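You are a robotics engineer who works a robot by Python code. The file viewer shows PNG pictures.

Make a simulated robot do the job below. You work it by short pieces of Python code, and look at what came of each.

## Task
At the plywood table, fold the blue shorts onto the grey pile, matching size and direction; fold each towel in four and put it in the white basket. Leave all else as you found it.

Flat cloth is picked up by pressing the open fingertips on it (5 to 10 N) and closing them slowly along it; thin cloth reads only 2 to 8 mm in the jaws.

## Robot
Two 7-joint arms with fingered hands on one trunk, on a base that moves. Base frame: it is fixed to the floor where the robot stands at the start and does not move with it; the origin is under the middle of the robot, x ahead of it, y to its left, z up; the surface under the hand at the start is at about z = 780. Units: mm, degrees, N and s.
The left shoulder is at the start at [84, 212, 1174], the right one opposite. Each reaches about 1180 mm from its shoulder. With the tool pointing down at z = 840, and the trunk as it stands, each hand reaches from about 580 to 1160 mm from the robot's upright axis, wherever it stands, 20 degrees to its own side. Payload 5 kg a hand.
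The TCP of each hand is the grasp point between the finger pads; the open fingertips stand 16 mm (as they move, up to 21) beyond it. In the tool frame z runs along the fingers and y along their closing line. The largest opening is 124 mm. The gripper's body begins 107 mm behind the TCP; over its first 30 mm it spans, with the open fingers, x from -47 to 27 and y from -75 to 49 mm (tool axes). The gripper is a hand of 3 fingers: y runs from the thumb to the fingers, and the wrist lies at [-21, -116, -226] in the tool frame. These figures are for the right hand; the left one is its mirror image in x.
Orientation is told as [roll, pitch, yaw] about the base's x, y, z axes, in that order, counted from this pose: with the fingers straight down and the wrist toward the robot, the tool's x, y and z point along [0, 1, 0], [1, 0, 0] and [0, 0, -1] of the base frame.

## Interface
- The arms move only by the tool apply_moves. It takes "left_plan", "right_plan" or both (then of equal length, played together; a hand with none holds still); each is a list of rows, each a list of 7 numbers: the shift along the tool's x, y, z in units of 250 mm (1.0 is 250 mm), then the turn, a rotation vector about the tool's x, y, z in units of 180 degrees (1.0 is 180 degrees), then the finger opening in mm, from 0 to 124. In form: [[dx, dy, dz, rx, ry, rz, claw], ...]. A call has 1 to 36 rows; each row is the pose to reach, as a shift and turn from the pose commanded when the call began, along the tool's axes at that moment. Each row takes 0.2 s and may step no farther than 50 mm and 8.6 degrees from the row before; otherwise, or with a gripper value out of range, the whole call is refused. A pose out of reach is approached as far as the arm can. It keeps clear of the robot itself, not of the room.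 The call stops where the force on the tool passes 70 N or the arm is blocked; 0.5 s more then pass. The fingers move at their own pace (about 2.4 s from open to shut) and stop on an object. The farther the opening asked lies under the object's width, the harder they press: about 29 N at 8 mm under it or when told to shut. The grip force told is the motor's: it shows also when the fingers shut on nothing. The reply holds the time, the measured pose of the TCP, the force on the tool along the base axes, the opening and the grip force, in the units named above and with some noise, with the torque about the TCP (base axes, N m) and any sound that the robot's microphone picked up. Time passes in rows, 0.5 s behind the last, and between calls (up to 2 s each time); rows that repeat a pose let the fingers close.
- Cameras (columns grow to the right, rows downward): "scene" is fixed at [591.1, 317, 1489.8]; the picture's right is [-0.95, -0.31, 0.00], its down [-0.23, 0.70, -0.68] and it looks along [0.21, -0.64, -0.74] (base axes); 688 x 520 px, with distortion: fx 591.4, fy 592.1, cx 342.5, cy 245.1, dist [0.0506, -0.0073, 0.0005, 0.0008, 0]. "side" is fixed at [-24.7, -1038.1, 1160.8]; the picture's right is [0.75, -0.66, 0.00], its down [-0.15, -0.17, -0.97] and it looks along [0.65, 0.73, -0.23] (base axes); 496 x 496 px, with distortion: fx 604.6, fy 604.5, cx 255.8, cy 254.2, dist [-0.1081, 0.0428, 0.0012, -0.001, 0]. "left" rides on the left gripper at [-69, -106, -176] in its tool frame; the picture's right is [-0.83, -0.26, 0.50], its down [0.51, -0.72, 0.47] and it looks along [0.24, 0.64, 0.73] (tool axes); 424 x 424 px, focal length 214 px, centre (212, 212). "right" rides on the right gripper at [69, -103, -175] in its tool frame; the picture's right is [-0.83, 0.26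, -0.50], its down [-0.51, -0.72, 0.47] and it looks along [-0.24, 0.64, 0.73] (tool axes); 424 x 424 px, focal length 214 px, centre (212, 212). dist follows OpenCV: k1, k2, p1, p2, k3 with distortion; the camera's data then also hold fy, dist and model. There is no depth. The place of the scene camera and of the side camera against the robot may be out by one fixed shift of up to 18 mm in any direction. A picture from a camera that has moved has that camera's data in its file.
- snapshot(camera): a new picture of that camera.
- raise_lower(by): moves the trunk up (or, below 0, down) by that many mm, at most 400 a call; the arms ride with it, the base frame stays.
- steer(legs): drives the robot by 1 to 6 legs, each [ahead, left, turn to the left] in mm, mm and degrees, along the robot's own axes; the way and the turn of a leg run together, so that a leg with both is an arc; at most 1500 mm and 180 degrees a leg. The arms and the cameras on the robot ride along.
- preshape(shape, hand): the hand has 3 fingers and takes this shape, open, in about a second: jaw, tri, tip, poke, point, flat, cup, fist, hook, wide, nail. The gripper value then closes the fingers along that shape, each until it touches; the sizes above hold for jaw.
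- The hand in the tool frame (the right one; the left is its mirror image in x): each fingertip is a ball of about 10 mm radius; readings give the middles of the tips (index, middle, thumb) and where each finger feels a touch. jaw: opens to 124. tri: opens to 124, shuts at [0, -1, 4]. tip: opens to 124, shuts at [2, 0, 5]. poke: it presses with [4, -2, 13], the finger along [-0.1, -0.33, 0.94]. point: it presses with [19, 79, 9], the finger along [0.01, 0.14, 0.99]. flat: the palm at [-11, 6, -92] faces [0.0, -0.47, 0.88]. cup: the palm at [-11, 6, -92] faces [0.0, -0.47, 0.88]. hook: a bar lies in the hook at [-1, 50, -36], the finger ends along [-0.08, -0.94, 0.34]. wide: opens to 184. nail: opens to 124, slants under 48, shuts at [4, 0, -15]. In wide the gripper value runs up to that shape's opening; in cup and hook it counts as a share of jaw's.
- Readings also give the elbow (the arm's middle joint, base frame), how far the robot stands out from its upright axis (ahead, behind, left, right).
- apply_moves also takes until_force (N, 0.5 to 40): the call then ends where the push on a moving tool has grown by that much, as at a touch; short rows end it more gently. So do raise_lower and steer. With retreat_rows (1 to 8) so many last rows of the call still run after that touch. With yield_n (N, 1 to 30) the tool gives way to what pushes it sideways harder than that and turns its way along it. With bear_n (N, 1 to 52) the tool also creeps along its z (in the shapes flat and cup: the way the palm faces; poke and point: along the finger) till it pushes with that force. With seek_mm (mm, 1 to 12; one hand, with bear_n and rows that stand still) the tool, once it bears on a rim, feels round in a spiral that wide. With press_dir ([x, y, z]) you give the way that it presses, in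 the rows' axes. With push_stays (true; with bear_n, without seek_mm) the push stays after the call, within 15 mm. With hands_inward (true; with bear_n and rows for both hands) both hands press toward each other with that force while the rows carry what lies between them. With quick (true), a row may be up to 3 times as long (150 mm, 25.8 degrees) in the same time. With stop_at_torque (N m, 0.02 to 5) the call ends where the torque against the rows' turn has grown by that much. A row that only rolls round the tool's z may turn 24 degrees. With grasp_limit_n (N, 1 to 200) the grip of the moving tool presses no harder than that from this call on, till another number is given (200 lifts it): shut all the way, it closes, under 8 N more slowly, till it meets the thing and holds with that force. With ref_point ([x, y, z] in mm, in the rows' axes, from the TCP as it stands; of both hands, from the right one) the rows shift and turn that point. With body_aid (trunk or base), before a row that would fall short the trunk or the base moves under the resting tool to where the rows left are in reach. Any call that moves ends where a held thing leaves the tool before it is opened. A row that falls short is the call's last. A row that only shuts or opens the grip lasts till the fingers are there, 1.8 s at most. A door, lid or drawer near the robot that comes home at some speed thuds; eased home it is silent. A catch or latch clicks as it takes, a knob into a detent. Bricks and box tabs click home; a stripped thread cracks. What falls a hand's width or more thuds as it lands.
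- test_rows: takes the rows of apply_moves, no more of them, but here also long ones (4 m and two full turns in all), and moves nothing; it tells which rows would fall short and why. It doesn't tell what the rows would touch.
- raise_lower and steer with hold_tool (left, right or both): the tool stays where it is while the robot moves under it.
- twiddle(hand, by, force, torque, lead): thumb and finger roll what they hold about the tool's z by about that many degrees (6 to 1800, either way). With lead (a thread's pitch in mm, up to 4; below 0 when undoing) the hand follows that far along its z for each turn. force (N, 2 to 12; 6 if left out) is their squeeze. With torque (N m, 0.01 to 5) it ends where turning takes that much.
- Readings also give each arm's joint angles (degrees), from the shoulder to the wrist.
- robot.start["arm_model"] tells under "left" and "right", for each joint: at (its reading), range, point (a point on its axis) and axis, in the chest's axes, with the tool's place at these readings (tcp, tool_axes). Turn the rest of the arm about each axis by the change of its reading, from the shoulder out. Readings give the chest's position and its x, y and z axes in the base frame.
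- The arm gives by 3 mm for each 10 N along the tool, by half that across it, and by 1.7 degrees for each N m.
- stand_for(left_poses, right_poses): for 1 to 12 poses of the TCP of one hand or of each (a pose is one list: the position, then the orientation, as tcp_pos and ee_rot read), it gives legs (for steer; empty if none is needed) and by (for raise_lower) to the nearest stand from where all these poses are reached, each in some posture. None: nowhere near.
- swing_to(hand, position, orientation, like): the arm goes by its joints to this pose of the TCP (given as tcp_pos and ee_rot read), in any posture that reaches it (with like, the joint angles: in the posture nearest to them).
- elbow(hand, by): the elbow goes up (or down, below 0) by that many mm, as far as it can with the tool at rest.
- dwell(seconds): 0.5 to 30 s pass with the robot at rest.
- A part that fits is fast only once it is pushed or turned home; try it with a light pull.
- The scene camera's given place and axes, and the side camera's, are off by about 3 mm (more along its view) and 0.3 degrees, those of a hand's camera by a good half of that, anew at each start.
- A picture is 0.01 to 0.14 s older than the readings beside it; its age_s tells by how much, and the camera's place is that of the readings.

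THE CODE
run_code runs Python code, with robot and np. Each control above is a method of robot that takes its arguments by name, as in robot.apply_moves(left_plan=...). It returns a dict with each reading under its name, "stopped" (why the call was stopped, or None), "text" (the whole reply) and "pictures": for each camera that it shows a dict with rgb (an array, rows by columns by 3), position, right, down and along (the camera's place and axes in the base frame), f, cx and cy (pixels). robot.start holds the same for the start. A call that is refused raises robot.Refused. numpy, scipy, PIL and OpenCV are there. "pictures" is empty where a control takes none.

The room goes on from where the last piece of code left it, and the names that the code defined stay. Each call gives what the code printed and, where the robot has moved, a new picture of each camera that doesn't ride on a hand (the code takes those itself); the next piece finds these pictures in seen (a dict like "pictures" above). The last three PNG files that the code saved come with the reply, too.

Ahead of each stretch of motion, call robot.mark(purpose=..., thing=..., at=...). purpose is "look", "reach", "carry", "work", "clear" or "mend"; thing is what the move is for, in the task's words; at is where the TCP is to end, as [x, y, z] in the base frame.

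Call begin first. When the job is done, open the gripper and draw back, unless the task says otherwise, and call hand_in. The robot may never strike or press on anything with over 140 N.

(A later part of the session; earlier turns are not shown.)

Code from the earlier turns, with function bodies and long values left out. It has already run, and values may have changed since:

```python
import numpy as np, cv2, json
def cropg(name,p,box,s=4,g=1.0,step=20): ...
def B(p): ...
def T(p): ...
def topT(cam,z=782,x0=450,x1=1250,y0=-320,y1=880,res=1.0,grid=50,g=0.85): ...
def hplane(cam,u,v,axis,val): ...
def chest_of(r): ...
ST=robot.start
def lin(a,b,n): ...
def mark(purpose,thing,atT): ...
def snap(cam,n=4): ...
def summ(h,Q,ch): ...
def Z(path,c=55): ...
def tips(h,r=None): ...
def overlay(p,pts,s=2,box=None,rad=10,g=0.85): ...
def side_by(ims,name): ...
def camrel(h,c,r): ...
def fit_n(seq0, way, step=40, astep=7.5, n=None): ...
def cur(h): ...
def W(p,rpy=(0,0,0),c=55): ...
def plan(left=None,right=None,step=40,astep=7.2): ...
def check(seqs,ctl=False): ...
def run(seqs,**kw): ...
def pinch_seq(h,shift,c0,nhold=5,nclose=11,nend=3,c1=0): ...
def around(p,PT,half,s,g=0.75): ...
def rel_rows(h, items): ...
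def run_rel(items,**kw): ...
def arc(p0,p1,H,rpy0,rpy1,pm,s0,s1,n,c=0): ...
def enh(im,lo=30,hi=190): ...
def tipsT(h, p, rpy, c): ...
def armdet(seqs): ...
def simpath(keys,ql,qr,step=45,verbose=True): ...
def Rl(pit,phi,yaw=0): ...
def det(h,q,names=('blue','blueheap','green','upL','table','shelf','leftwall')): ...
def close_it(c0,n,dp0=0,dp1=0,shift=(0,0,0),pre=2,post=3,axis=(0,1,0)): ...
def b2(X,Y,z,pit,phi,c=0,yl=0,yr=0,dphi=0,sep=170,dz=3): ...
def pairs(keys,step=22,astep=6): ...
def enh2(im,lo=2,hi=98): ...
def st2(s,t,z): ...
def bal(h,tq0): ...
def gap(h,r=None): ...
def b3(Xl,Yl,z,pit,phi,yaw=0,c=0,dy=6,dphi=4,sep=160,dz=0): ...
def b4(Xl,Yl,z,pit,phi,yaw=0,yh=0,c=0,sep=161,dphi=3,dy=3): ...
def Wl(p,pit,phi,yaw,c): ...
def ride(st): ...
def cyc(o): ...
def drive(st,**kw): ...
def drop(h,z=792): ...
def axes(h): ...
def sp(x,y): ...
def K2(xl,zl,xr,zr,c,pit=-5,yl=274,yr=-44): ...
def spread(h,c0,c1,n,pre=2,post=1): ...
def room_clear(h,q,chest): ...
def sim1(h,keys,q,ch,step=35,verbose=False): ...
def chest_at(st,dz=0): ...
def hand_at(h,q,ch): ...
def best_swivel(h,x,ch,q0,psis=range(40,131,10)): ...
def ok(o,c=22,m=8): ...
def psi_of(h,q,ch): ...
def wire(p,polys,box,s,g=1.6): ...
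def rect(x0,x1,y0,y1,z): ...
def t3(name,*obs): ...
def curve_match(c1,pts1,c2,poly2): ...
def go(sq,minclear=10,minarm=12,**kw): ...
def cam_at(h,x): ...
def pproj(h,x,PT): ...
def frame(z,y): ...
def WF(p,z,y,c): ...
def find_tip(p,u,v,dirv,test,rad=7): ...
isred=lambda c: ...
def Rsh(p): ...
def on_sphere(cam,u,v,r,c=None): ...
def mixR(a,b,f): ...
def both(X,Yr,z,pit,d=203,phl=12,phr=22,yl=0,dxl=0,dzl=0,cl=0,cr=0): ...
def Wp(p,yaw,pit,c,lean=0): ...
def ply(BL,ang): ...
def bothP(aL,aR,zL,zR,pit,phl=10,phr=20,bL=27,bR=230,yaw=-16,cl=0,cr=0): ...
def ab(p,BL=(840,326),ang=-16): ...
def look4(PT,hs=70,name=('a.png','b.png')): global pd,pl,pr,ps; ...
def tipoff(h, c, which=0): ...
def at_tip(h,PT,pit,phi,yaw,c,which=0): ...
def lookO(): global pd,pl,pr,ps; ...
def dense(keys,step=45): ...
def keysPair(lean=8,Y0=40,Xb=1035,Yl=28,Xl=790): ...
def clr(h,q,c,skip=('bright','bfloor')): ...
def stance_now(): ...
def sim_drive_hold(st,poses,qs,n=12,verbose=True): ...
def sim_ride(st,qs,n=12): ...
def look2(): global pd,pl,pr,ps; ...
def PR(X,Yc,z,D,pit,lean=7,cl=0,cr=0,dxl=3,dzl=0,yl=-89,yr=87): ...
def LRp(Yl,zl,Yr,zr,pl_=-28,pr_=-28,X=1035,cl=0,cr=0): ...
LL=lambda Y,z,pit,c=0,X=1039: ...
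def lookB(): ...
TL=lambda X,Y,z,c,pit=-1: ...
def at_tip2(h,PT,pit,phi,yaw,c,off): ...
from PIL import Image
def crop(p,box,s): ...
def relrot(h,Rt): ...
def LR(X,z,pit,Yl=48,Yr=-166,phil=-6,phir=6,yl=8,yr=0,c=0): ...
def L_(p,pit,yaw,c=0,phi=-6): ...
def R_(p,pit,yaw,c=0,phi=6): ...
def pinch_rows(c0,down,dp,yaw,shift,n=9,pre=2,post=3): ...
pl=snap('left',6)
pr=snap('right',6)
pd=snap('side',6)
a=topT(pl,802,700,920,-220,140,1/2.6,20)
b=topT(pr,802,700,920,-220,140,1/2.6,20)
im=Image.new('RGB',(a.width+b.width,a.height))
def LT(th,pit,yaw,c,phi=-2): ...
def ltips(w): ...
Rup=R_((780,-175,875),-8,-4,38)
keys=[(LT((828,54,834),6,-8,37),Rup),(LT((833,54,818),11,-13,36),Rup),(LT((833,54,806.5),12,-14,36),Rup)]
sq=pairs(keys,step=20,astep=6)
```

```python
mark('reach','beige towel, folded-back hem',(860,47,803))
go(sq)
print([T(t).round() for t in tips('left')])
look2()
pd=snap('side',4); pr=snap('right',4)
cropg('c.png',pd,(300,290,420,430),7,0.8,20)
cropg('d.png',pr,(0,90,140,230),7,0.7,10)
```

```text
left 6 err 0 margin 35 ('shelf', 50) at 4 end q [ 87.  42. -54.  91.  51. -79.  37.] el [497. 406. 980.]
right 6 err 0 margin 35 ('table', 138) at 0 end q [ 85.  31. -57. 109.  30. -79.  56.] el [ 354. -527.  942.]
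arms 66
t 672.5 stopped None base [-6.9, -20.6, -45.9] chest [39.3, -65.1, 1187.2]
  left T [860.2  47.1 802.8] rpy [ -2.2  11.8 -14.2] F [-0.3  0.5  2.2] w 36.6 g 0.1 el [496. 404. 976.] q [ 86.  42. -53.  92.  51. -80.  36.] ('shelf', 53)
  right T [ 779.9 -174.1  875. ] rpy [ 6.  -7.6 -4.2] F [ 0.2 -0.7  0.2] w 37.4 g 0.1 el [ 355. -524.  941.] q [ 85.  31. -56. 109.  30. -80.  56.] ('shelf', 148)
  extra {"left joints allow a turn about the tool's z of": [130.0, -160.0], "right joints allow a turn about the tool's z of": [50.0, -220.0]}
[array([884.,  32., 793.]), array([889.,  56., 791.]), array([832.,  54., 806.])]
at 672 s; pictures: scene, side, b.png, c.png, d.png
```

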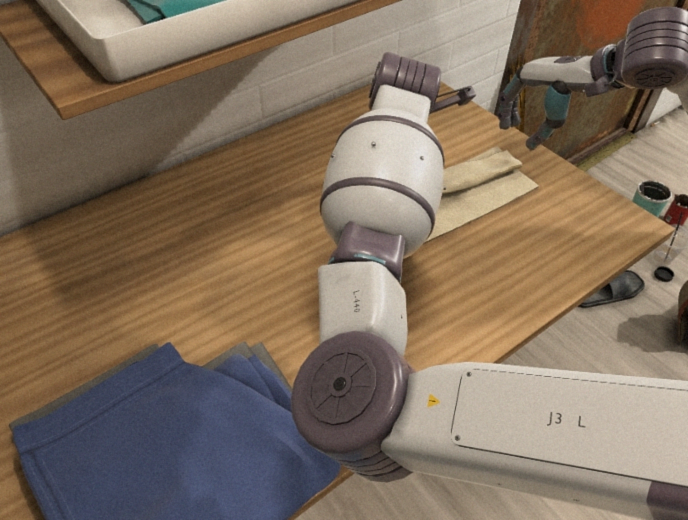

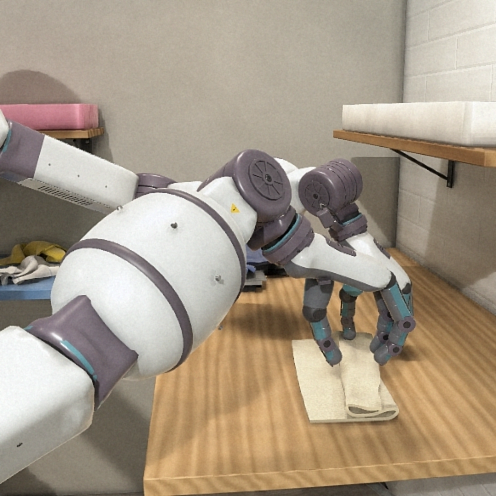

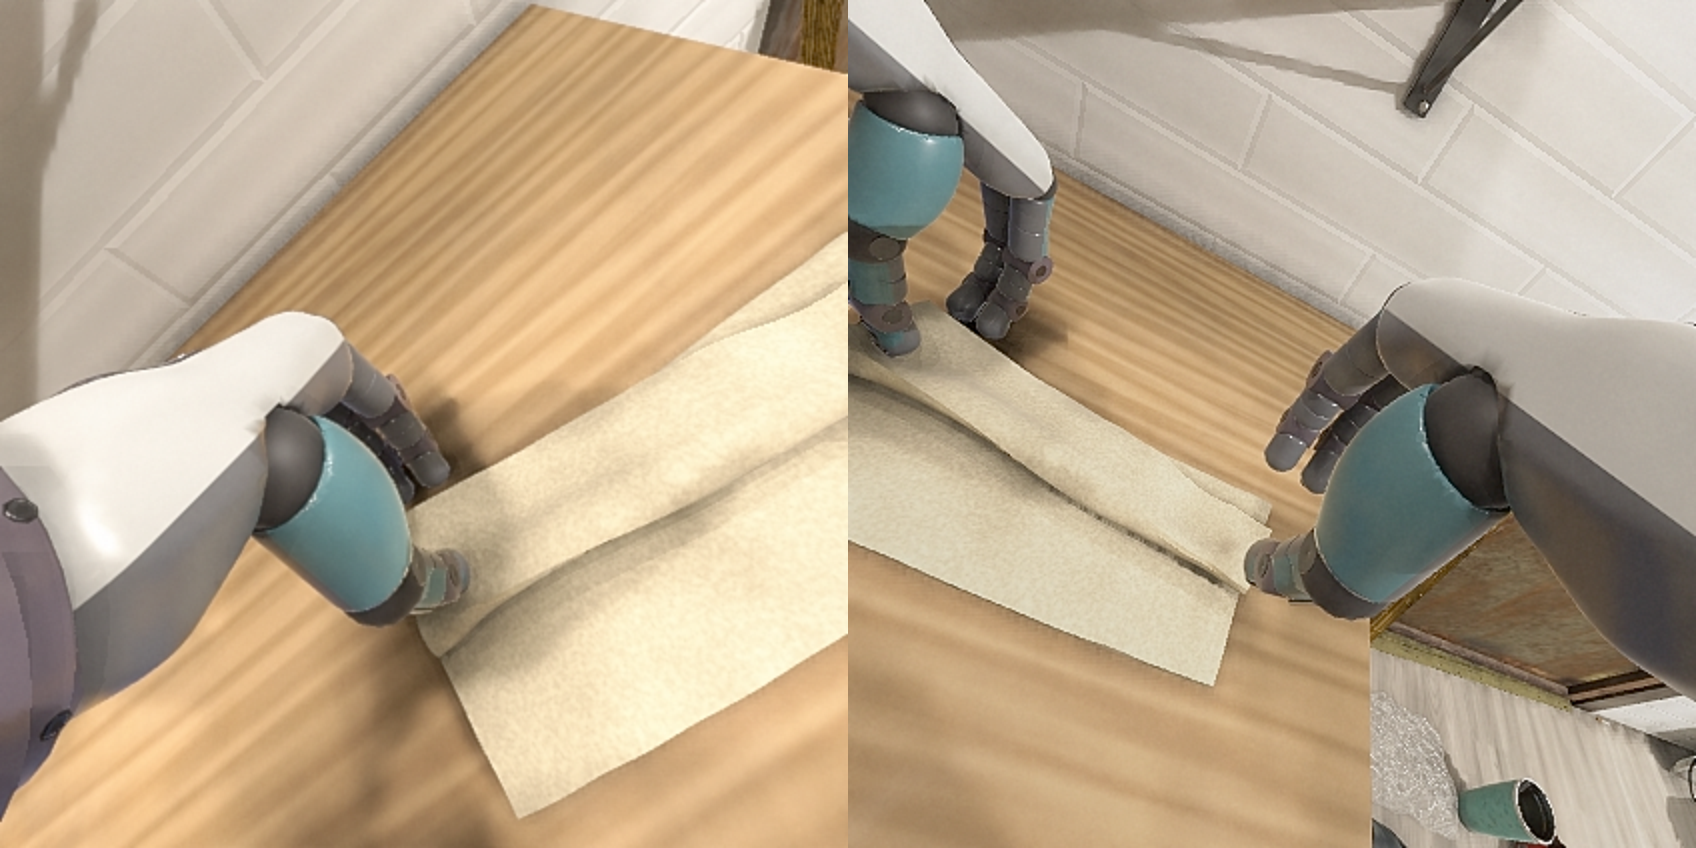

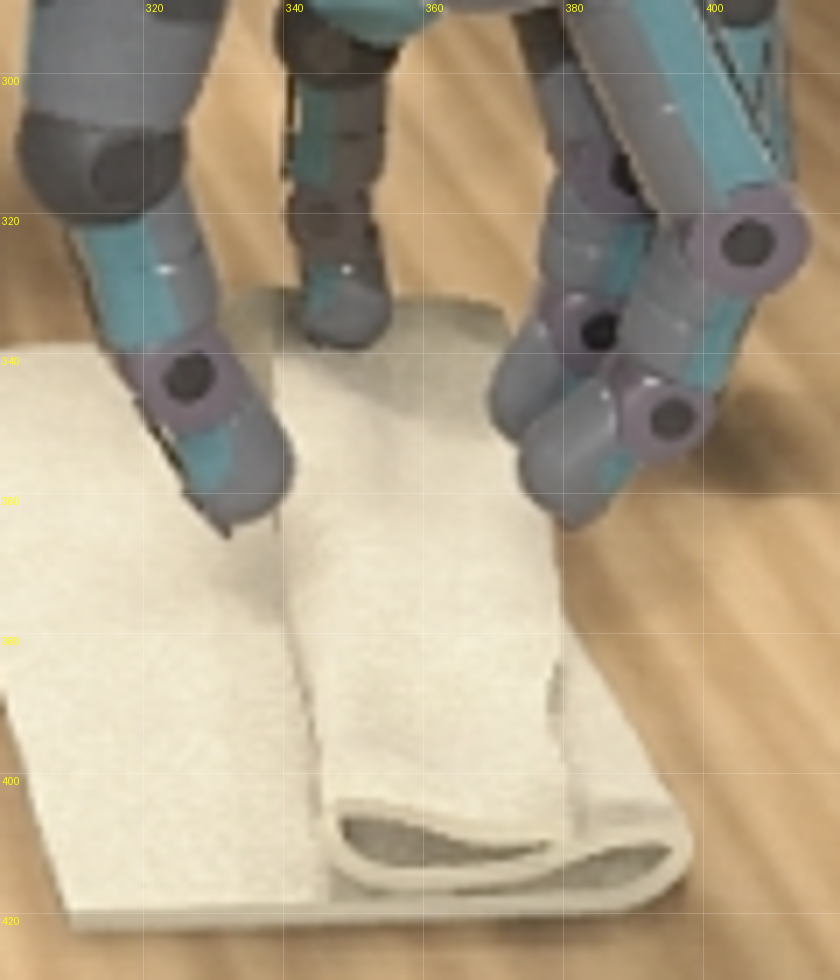

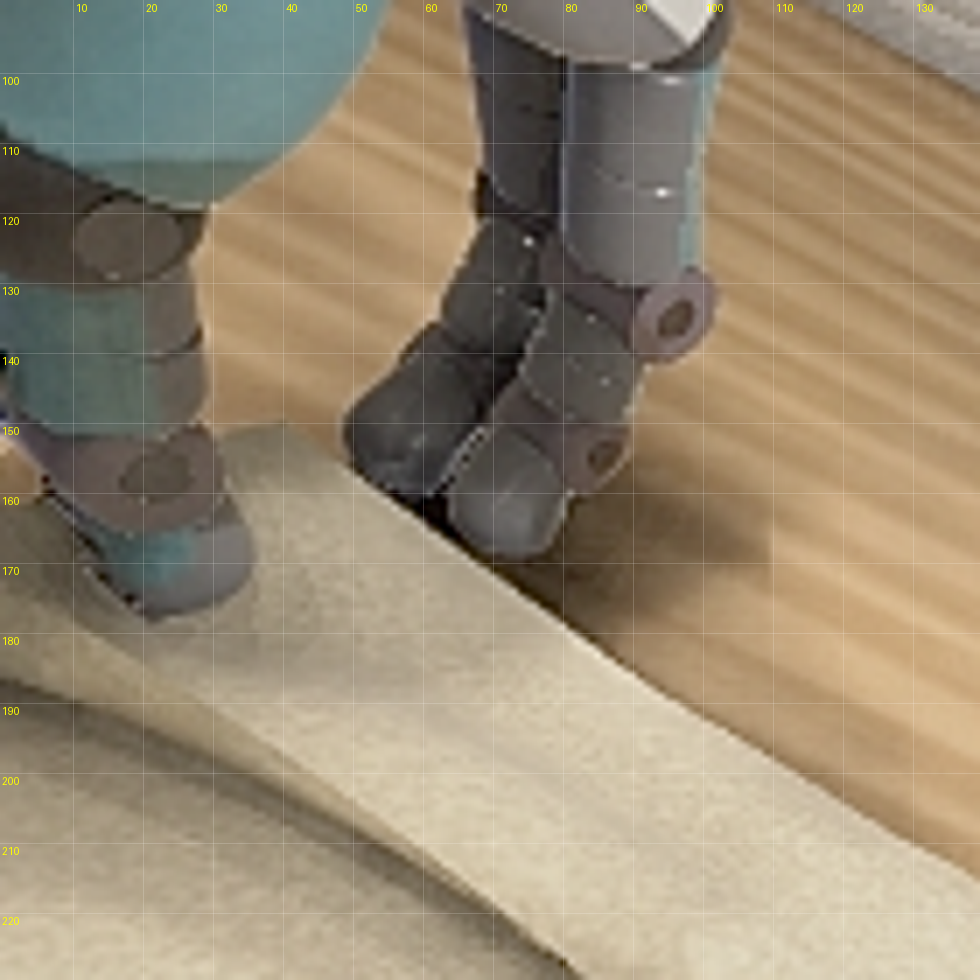

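```python
th=(833,54,806.5)
kl=[LT(th,13.3,-14,29),LT(th,15,-14,22),LT(th,17,-14,16),LT((833,54,807),16,-14,10),LT((833,54,808),12,-14,5),LT((833,54,809),7,-14,0),LT((833,54,809),6,-14,0),LT((833,54,809),6,-14,0),LT((833,54,809),6,-14,0)]
for k in kl: print(ltips(k))
sq={'left':kl}
check(sq)
mark('work','beige towel, pinch the folded-back hem',(843,52,810))
go(sq)
print(gap('left'),[T(t).round() for t in tips('left')])
look2()
pd=snap('side',4); pr=snap('right',4)
cropg('c.png',pd,(300,290,420,430),7,0.8,20)
cropg('d.png',pr,(0,90,140,230),7,0.7,10)
```

```text
[array([877.,  34., 794.]), array([883.,  58., 793.]), array([833.,  54., 806.])]
[array([870.,  36., 794.]), array([876.,  60., 793.]), array([833.,  54., 806.])]
[array([864.,  37., 794.]), array([870.,  61., 794.]), array([833.,  54., 806.])]
[array([858.,  39., 797.]), array([864.,  63., 796.]), array([833.,  54., 807.])]
[array([854.,  40., 801.]), array([860.,  64., 800.]), array([833.,  54., 808.])]
[array([850.,  41., 805.]), array([856.,  65., 804.]), array([833.,  54., 809.])]
[array([850.,  41., 805.]), array([856.,  65., 804.]), array([833.,  54., 809.])]
[array([850.,  41., 805.]), array([856.,  65., 804.]), array([833.,  54., 809.])]
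[array([850.,  41., 805.]), array([856.,  65., 804.]), array([833.,  54., 809.])]
left 9 err 0 margin 31 ('shelf', 39) at 2 end q [ 83.  45. -52.  99.  47. -76.  40.] el [475. 432. 972.]
arms 100
left 9 err 0 margin 31 ('shelf', 39) at 2 end q [ 83.  45. -52.  99.  47. -76.  40.] el [475. 432. 972.]
arms 100
t 674.8 stopped None base [-7.0, -20.6, -45.9] chest [39.2, -65.5, 1185.9]
  left T [843.4  51.6 810.8] rpy [ -1.9   6.3 -14.2] F [0.2 0.1 1.6] w 0.0 g 28.9 el [477. 433. 975.] q [ 84.  45. -53.  99.  48. -76.  40.] ('pile', 72)
  extra {'left_mean force': [0.35, 0.2, 1.84], 'right_mean force': [-0.12, -0.44, 0.41], "left joints allow a turn about the tool's z of": [190.0, -140.0]}
[12.  17.5] [array([839.,  41., 807.]), array([851.,  65., 804.]), array([831.,  56., 807.])]
at 675 s; pictures: scene, side, b.png, c.png, d.png
```

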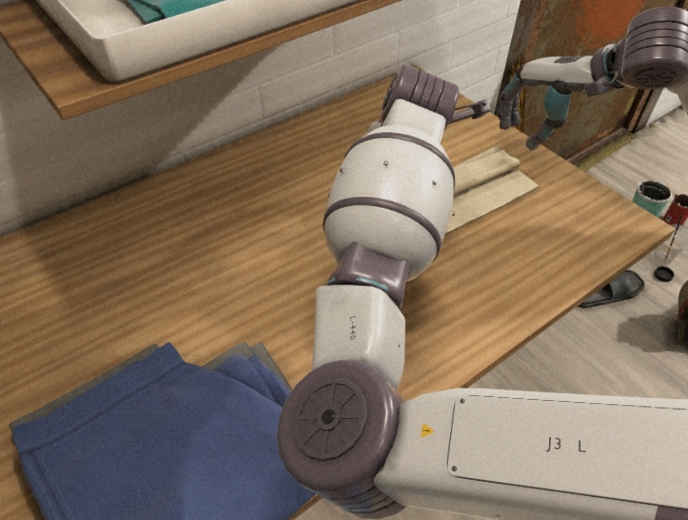

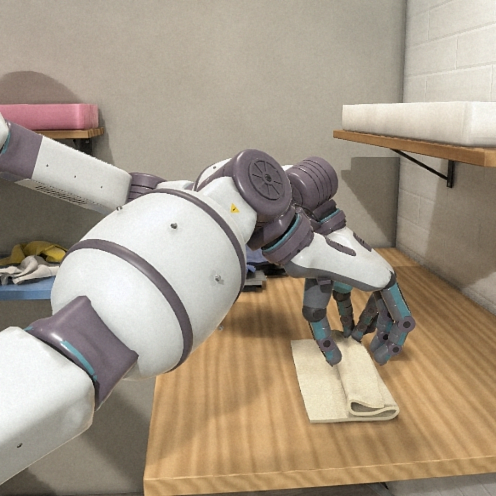

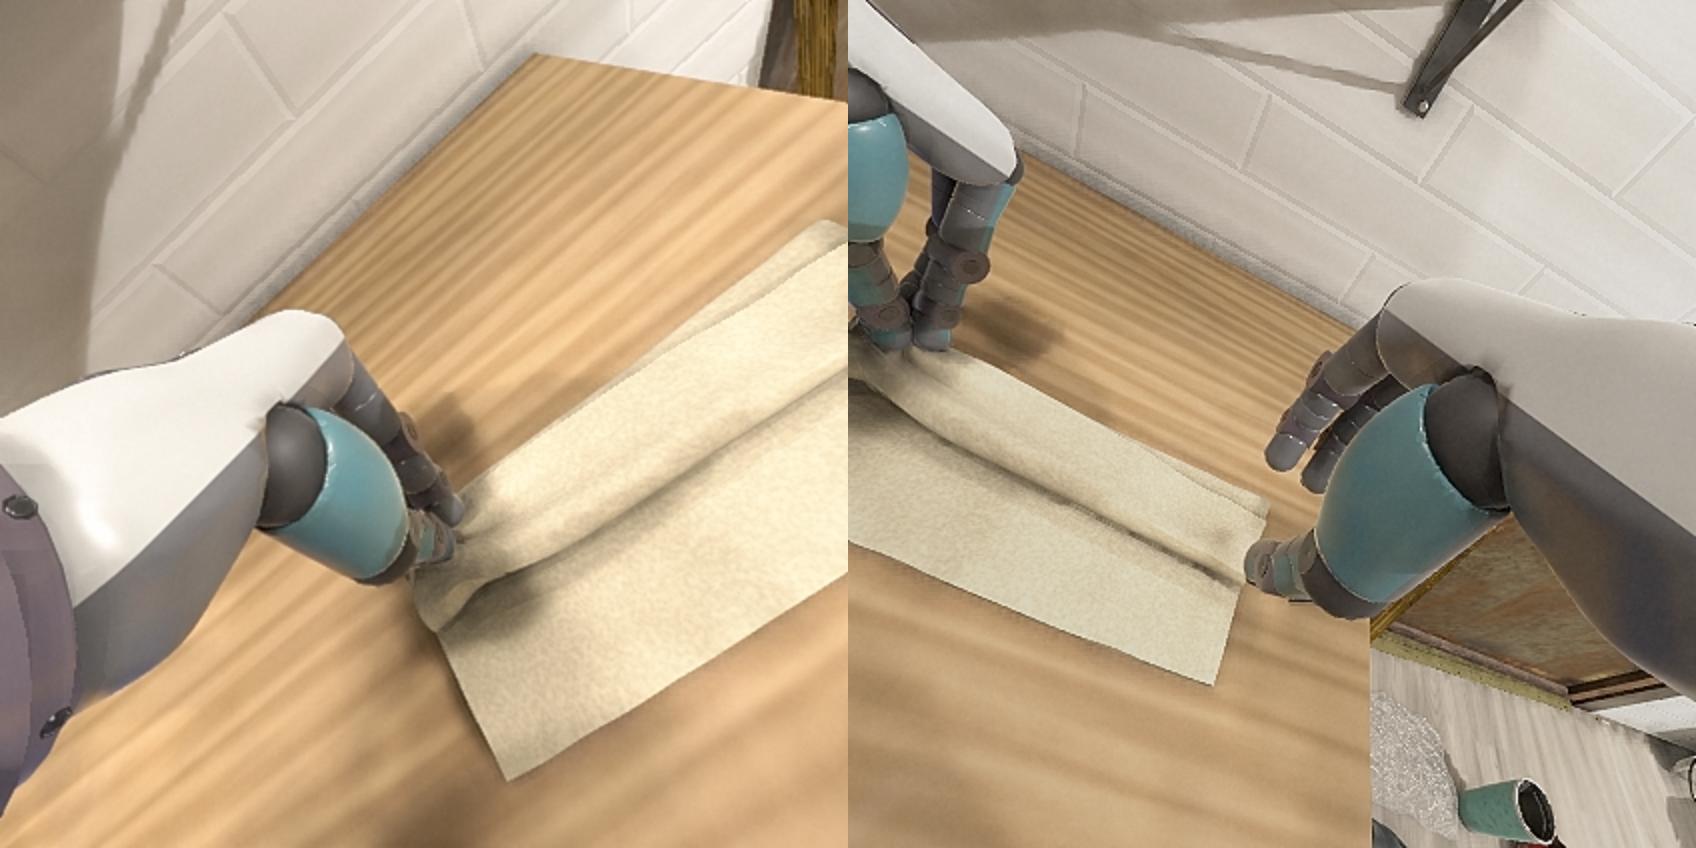

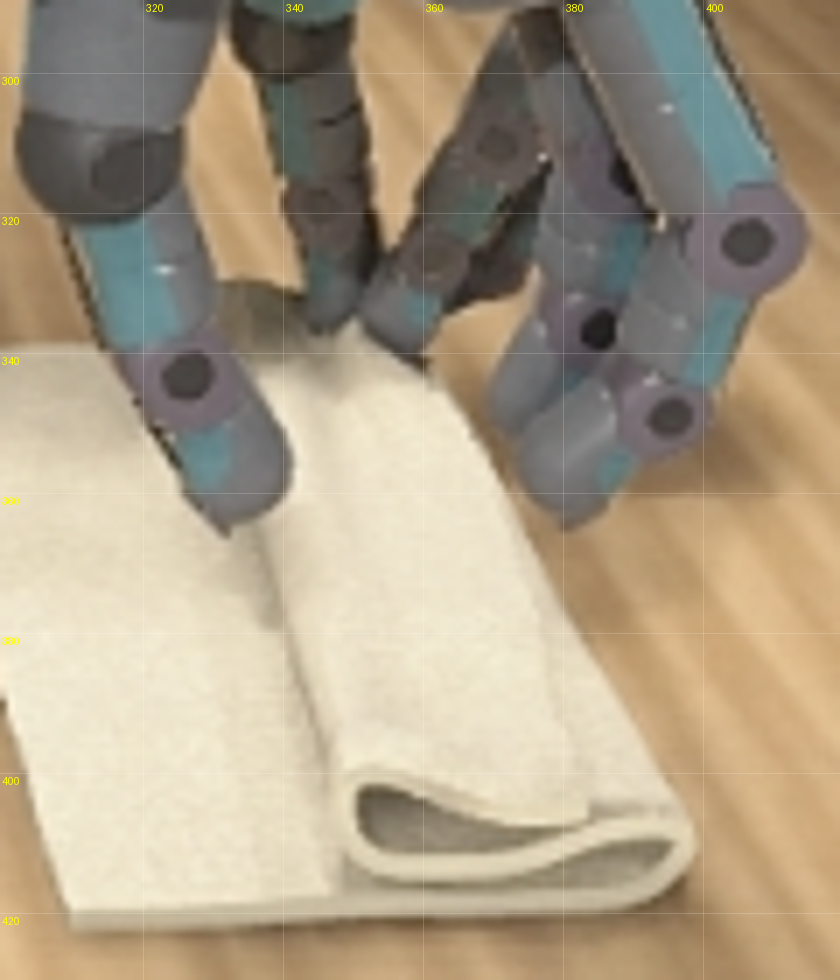

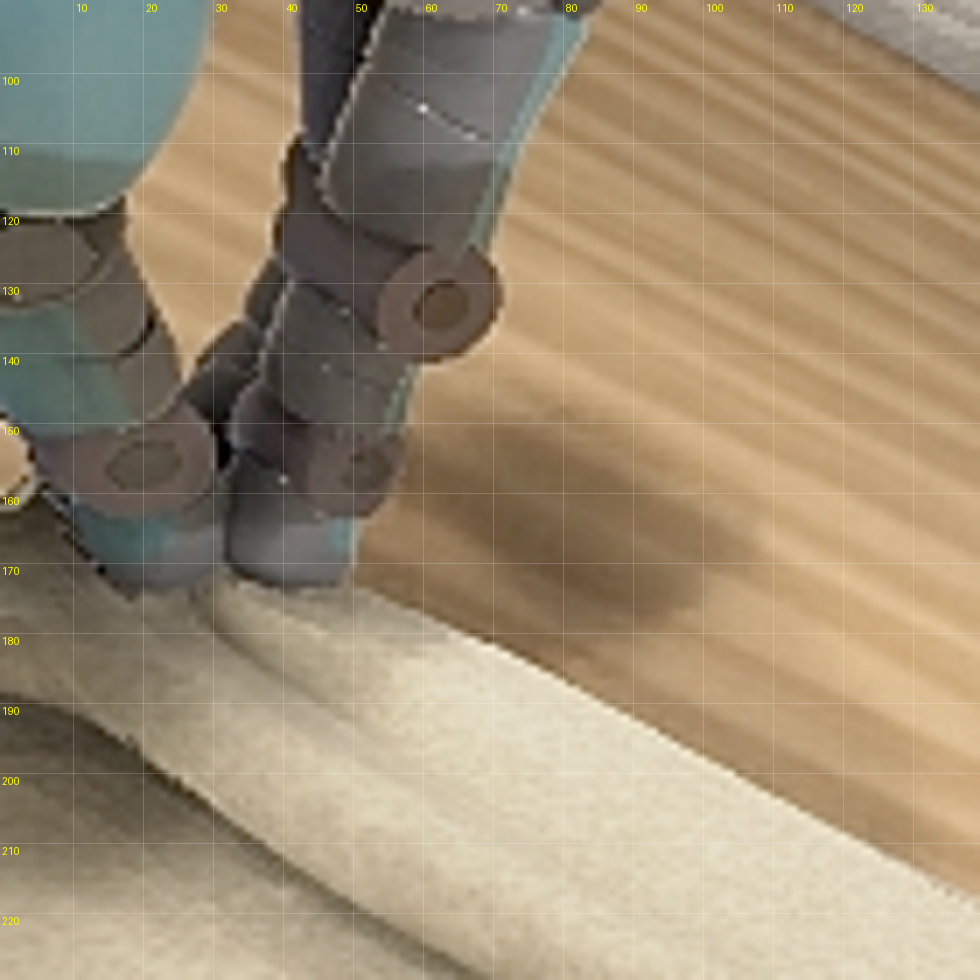

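```python
kl=[LT((828,56,822),6,-13,0),LT((816,59,836),5,-11,0),LT((800,62,843),4,-9,0)]
sq={'left':kl}
mark('work','beige towel, turn the hem flap over',(810,60,845))
go(sq)
print(gap('left'),[T(t).round() for t in tips('left')])
look2()
pd=snap('side',4); pr=snap('right',4)
cropg('c.png',pd,(280,280,420,430),7,0.8,20)
```

```text
left 3 err 0 margin 34 ('pile', 75) at 0 end q [ 83.  49. -51. 108.  45. -81.  49.] el [463. 456. 983.]
arms 79
t 676.3 stopped None base [-7.0, -20.5, -45.9] chest [39.0, -65.0, 1186.3]
  left T [809.6  60.2 844.7] rpy [-2.2  3.5 -9. ] F [0.3 0.5 1.5] w 0.0 g 28.8 el [462. 458. 984.] q [ 83.  49. -52. 108.  44. -80.  50.] ('upL', 75)
  extra {"left joints allow a turn about the tool's z of": [210.0, -120.0]}
[10.6 17.8] [array([807.,  53., 841.]), array([817.,  74., 839.]), array([798.,  64., 841.])]
at 676 s; pictures: scene, side, b.png, c.png
```

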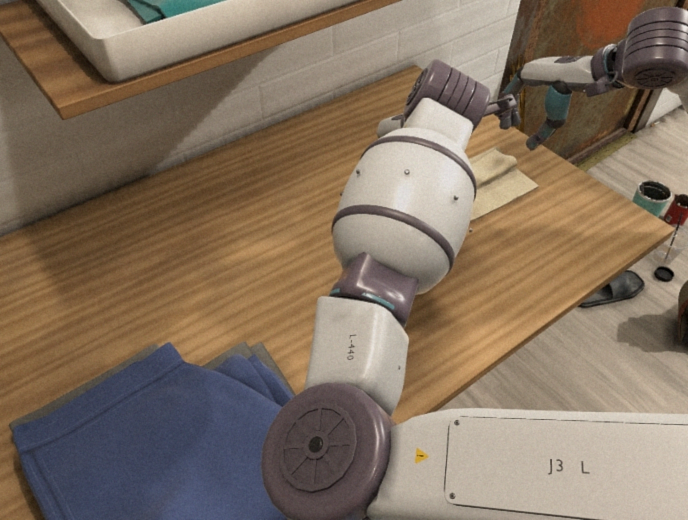

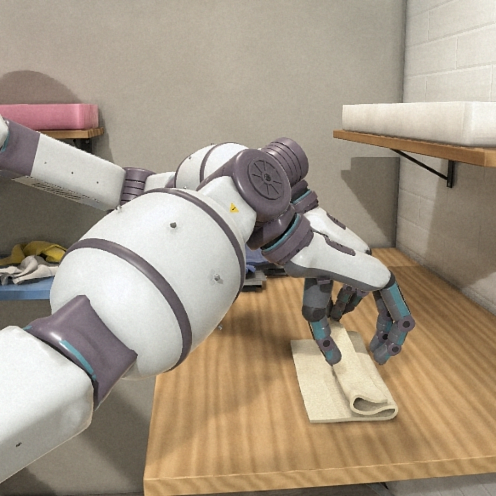

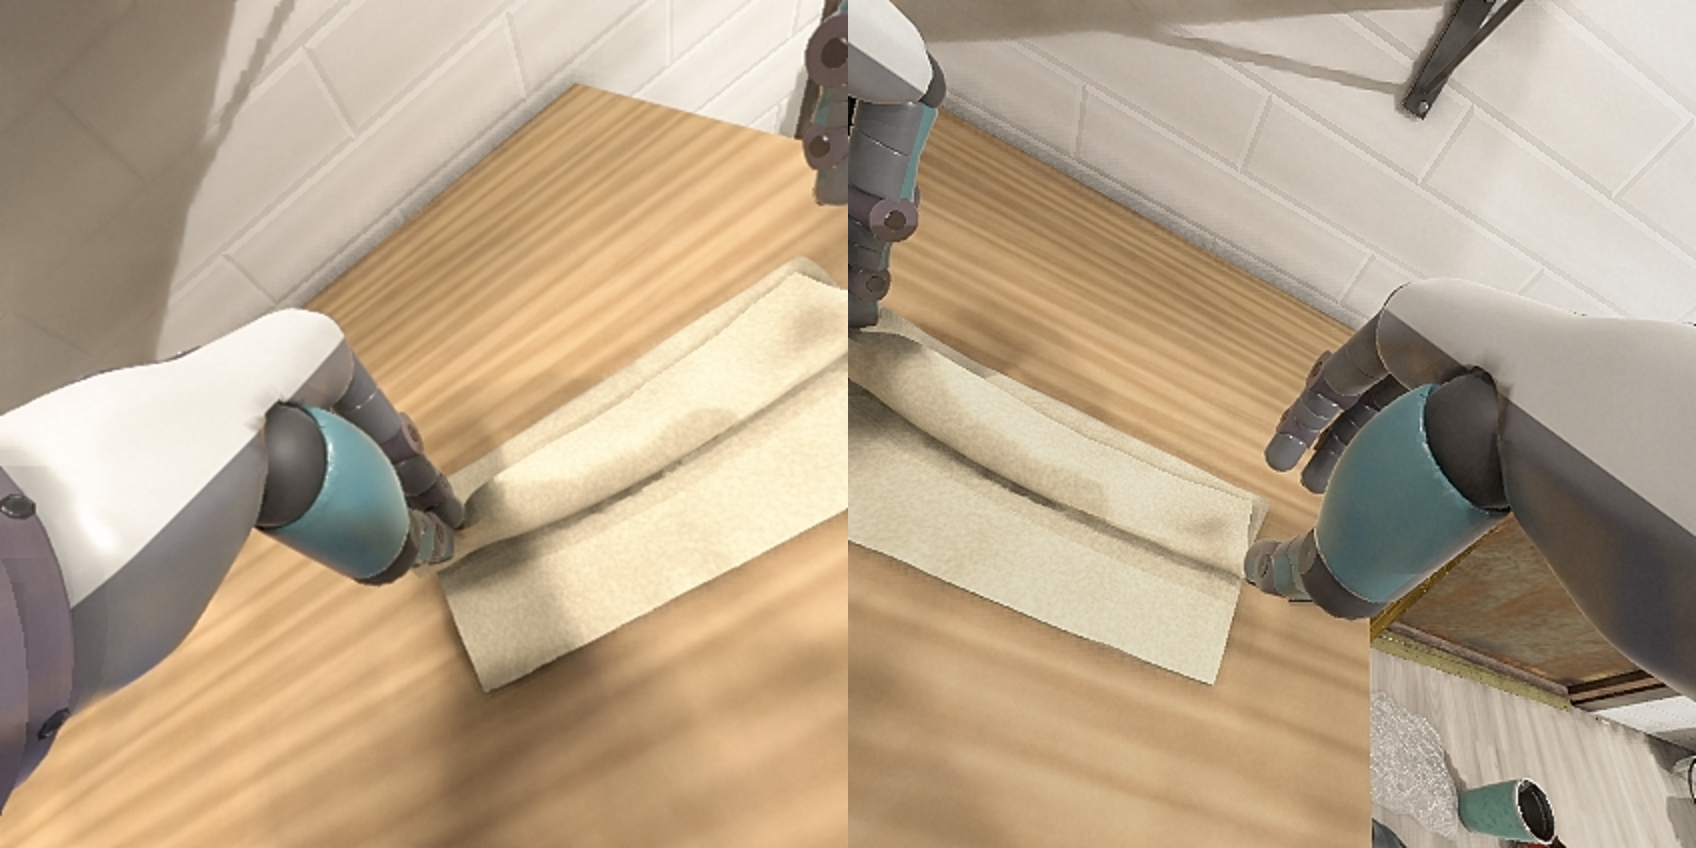

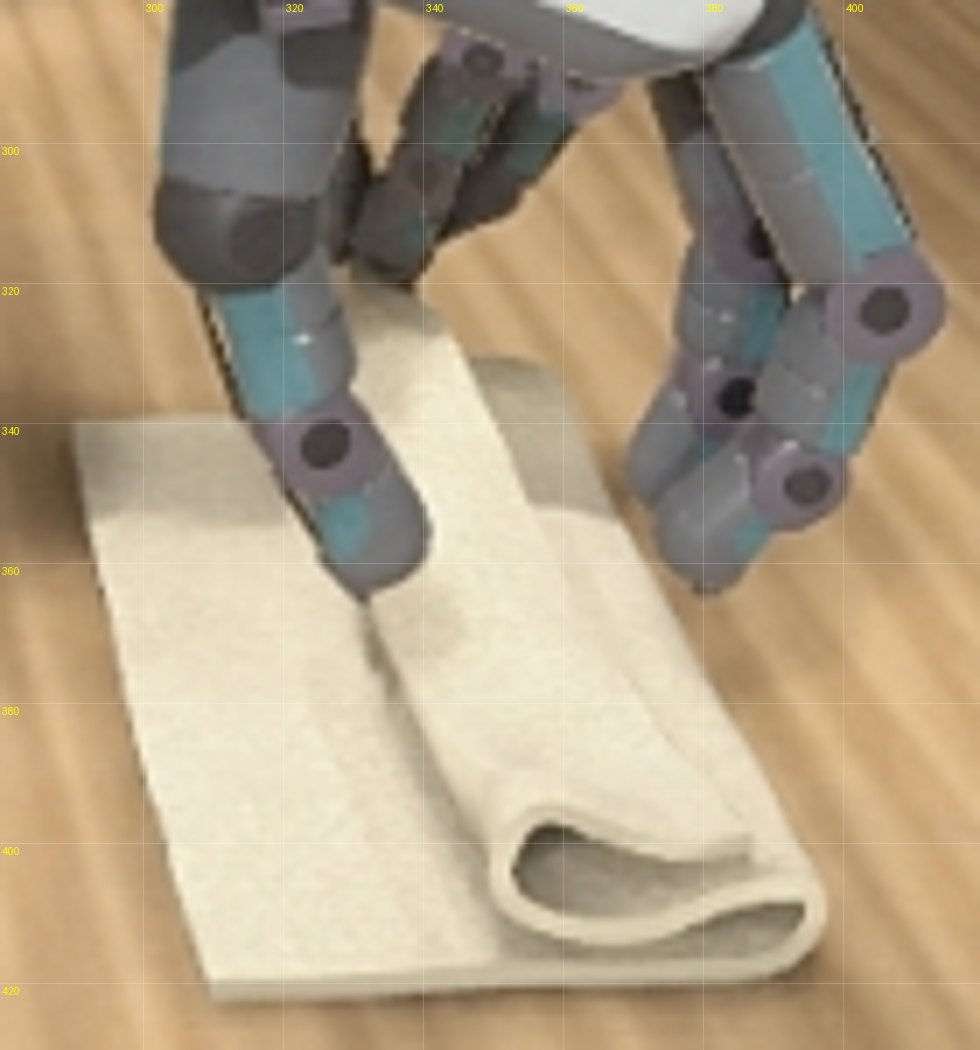

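```python
kl=[LT((786,66,848),-3,-7,0),LT((772,70,842),-10,-5,0),LT((760,73,830),-16,-4,0),LT((753,75,817),-20,-3,0)]
sq={'left':kl}
check(sq)
mark('work','beige towel, turn the hem flap over',(762,74,822))
go(sq)
print(gap('left'),[T(t).round() for t in tips('left')])
look2()
pd=snap('side',4); pr=snap('right',4)
cropg('c.png',pd,(270,280,420,430),7,0.8,20)
```

```text
left 4 err 0 margin 19 ('upL', 54) at 1 end q [ 69.  56. -53. 125.  10. -72.  71.] el [387. 512. 957.]
arms 75
left 4 err 0 margin 19 ('upL', 54) at 1 end q [ 69.  56. -53. 125.  10. -72.  71.] el [387. 512. 957.]
arms 75
t 677.7 stopped None base [-7.0, -20.6, -45.9] chest [39.7, -65.6, 1186.1]
  left T [762.3  74.7 823. ] rpy [ -1.8 -19.6  -2.8] F [1.4 0.4 1.4] w 0.0 g 28.6 el [389. 510. 957.] q [ 69.  56. -53. 125.  11. -73.  71.] ('blueheap', 54)
  extra {"left joints allow a turn about the tool's z of": [250.0, -50.0]}
[10.6 18.8] [array([762.,  67., 819.]), array([771.,  87., 821.]), array([752.,  78., 815.])]
at 678 s; pictures: scene, side, b.png, c.png
```

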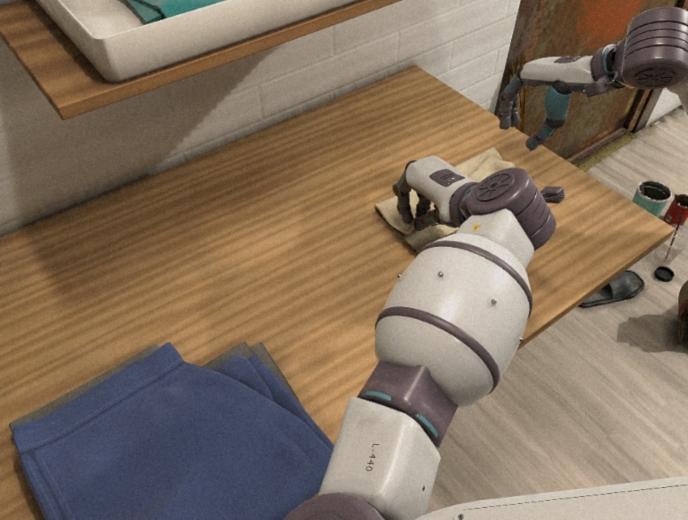

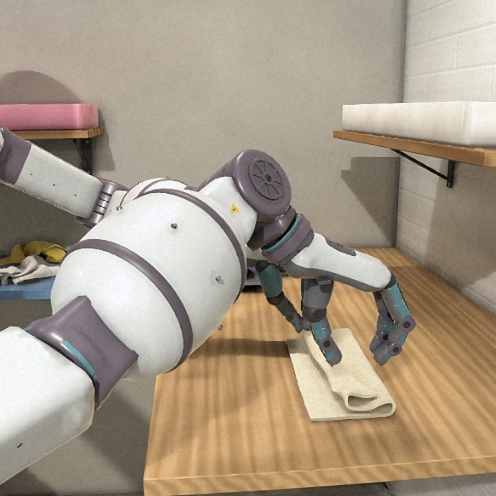

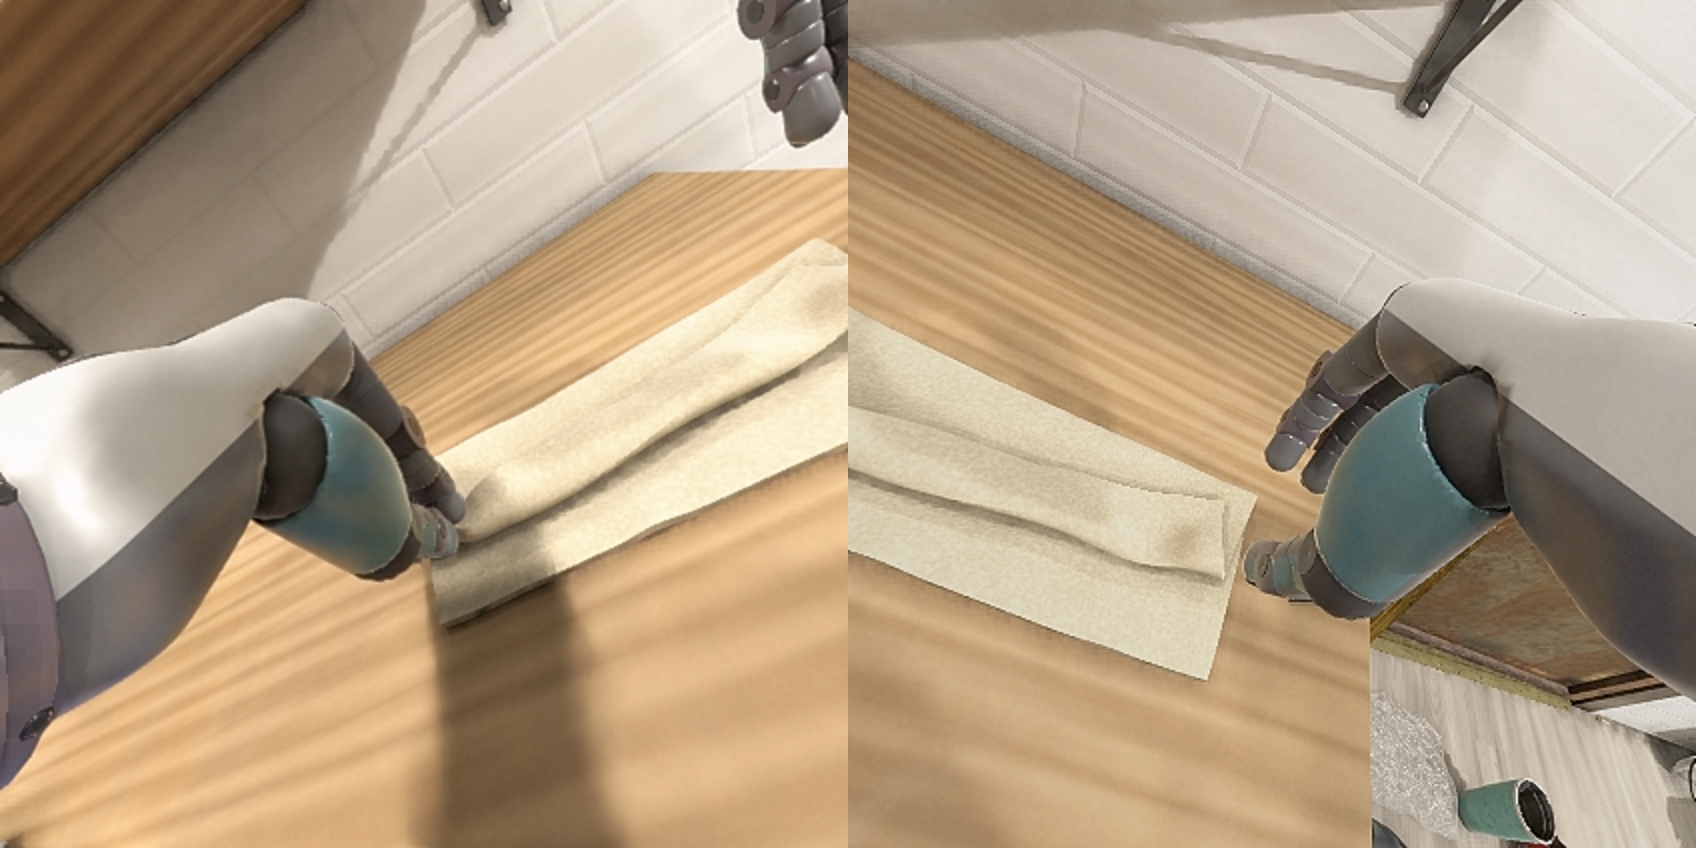

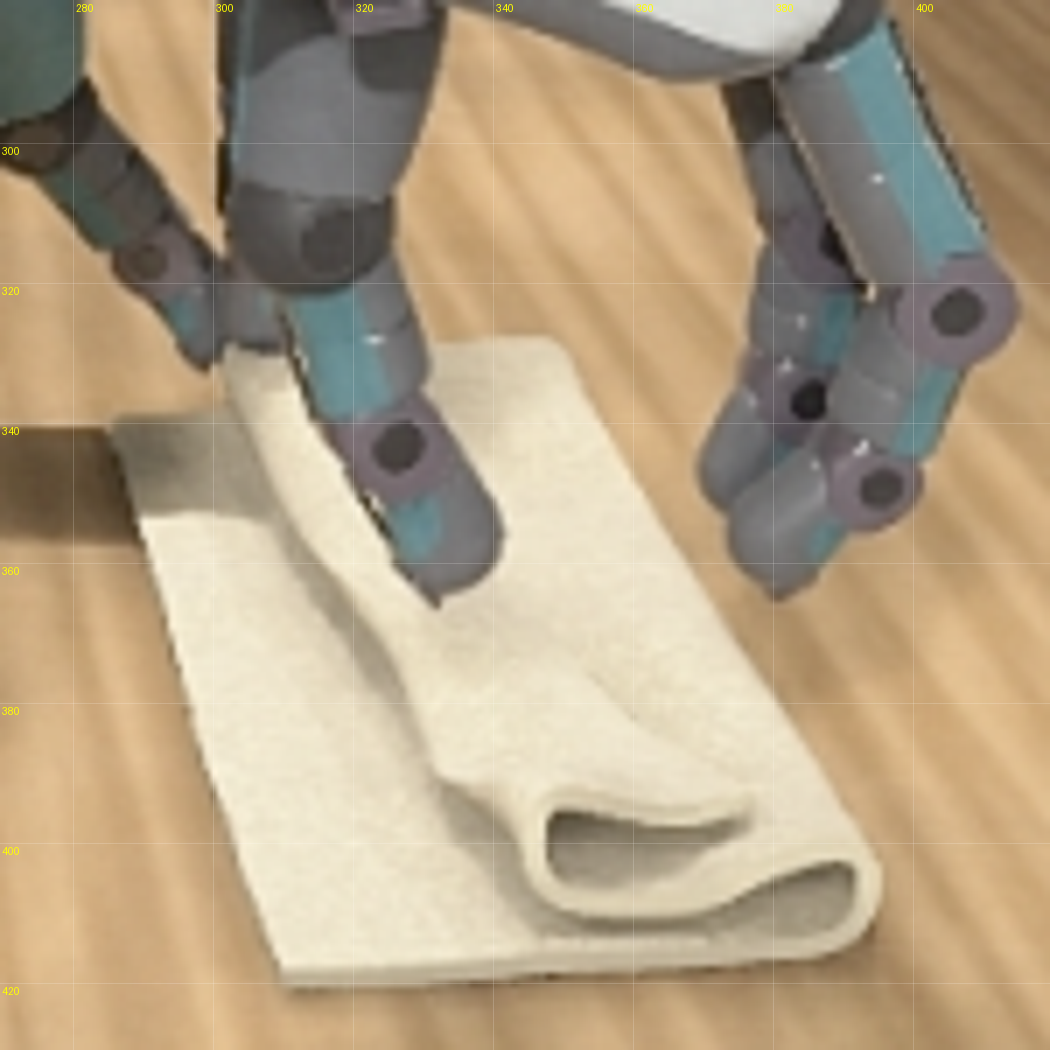

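```python
pl=snap('left',8); pr=snap('right',8); pd=snap('side',8)
def enh(name,p,box,s,lo,hi,step=10):
    a=p['rgb'][box[1]:box[3],box[0]:box[2]].astype(float).mean(2)
    a=np.clip((a-lo)/(hi-lo),0,1)*255
    q=dict(p); q['rgb']=p['rgb'].copy(); q['rgb'][box[1]:box[3],box[0]:box[2]]=a[...,None].astype(np.uint8)
    cropg(name,q,box,s,1.0,step)
enh('c.png',pd,(290,320,410,425),9,150,240)
enh('d.png',pr,(0,150,220,345),5,150,245,20)
enh('e.png',pl,(210,110,424,320),5,160,250,20)
```

```text
at 678 s; pictures: c.png, d.png, e.png
```

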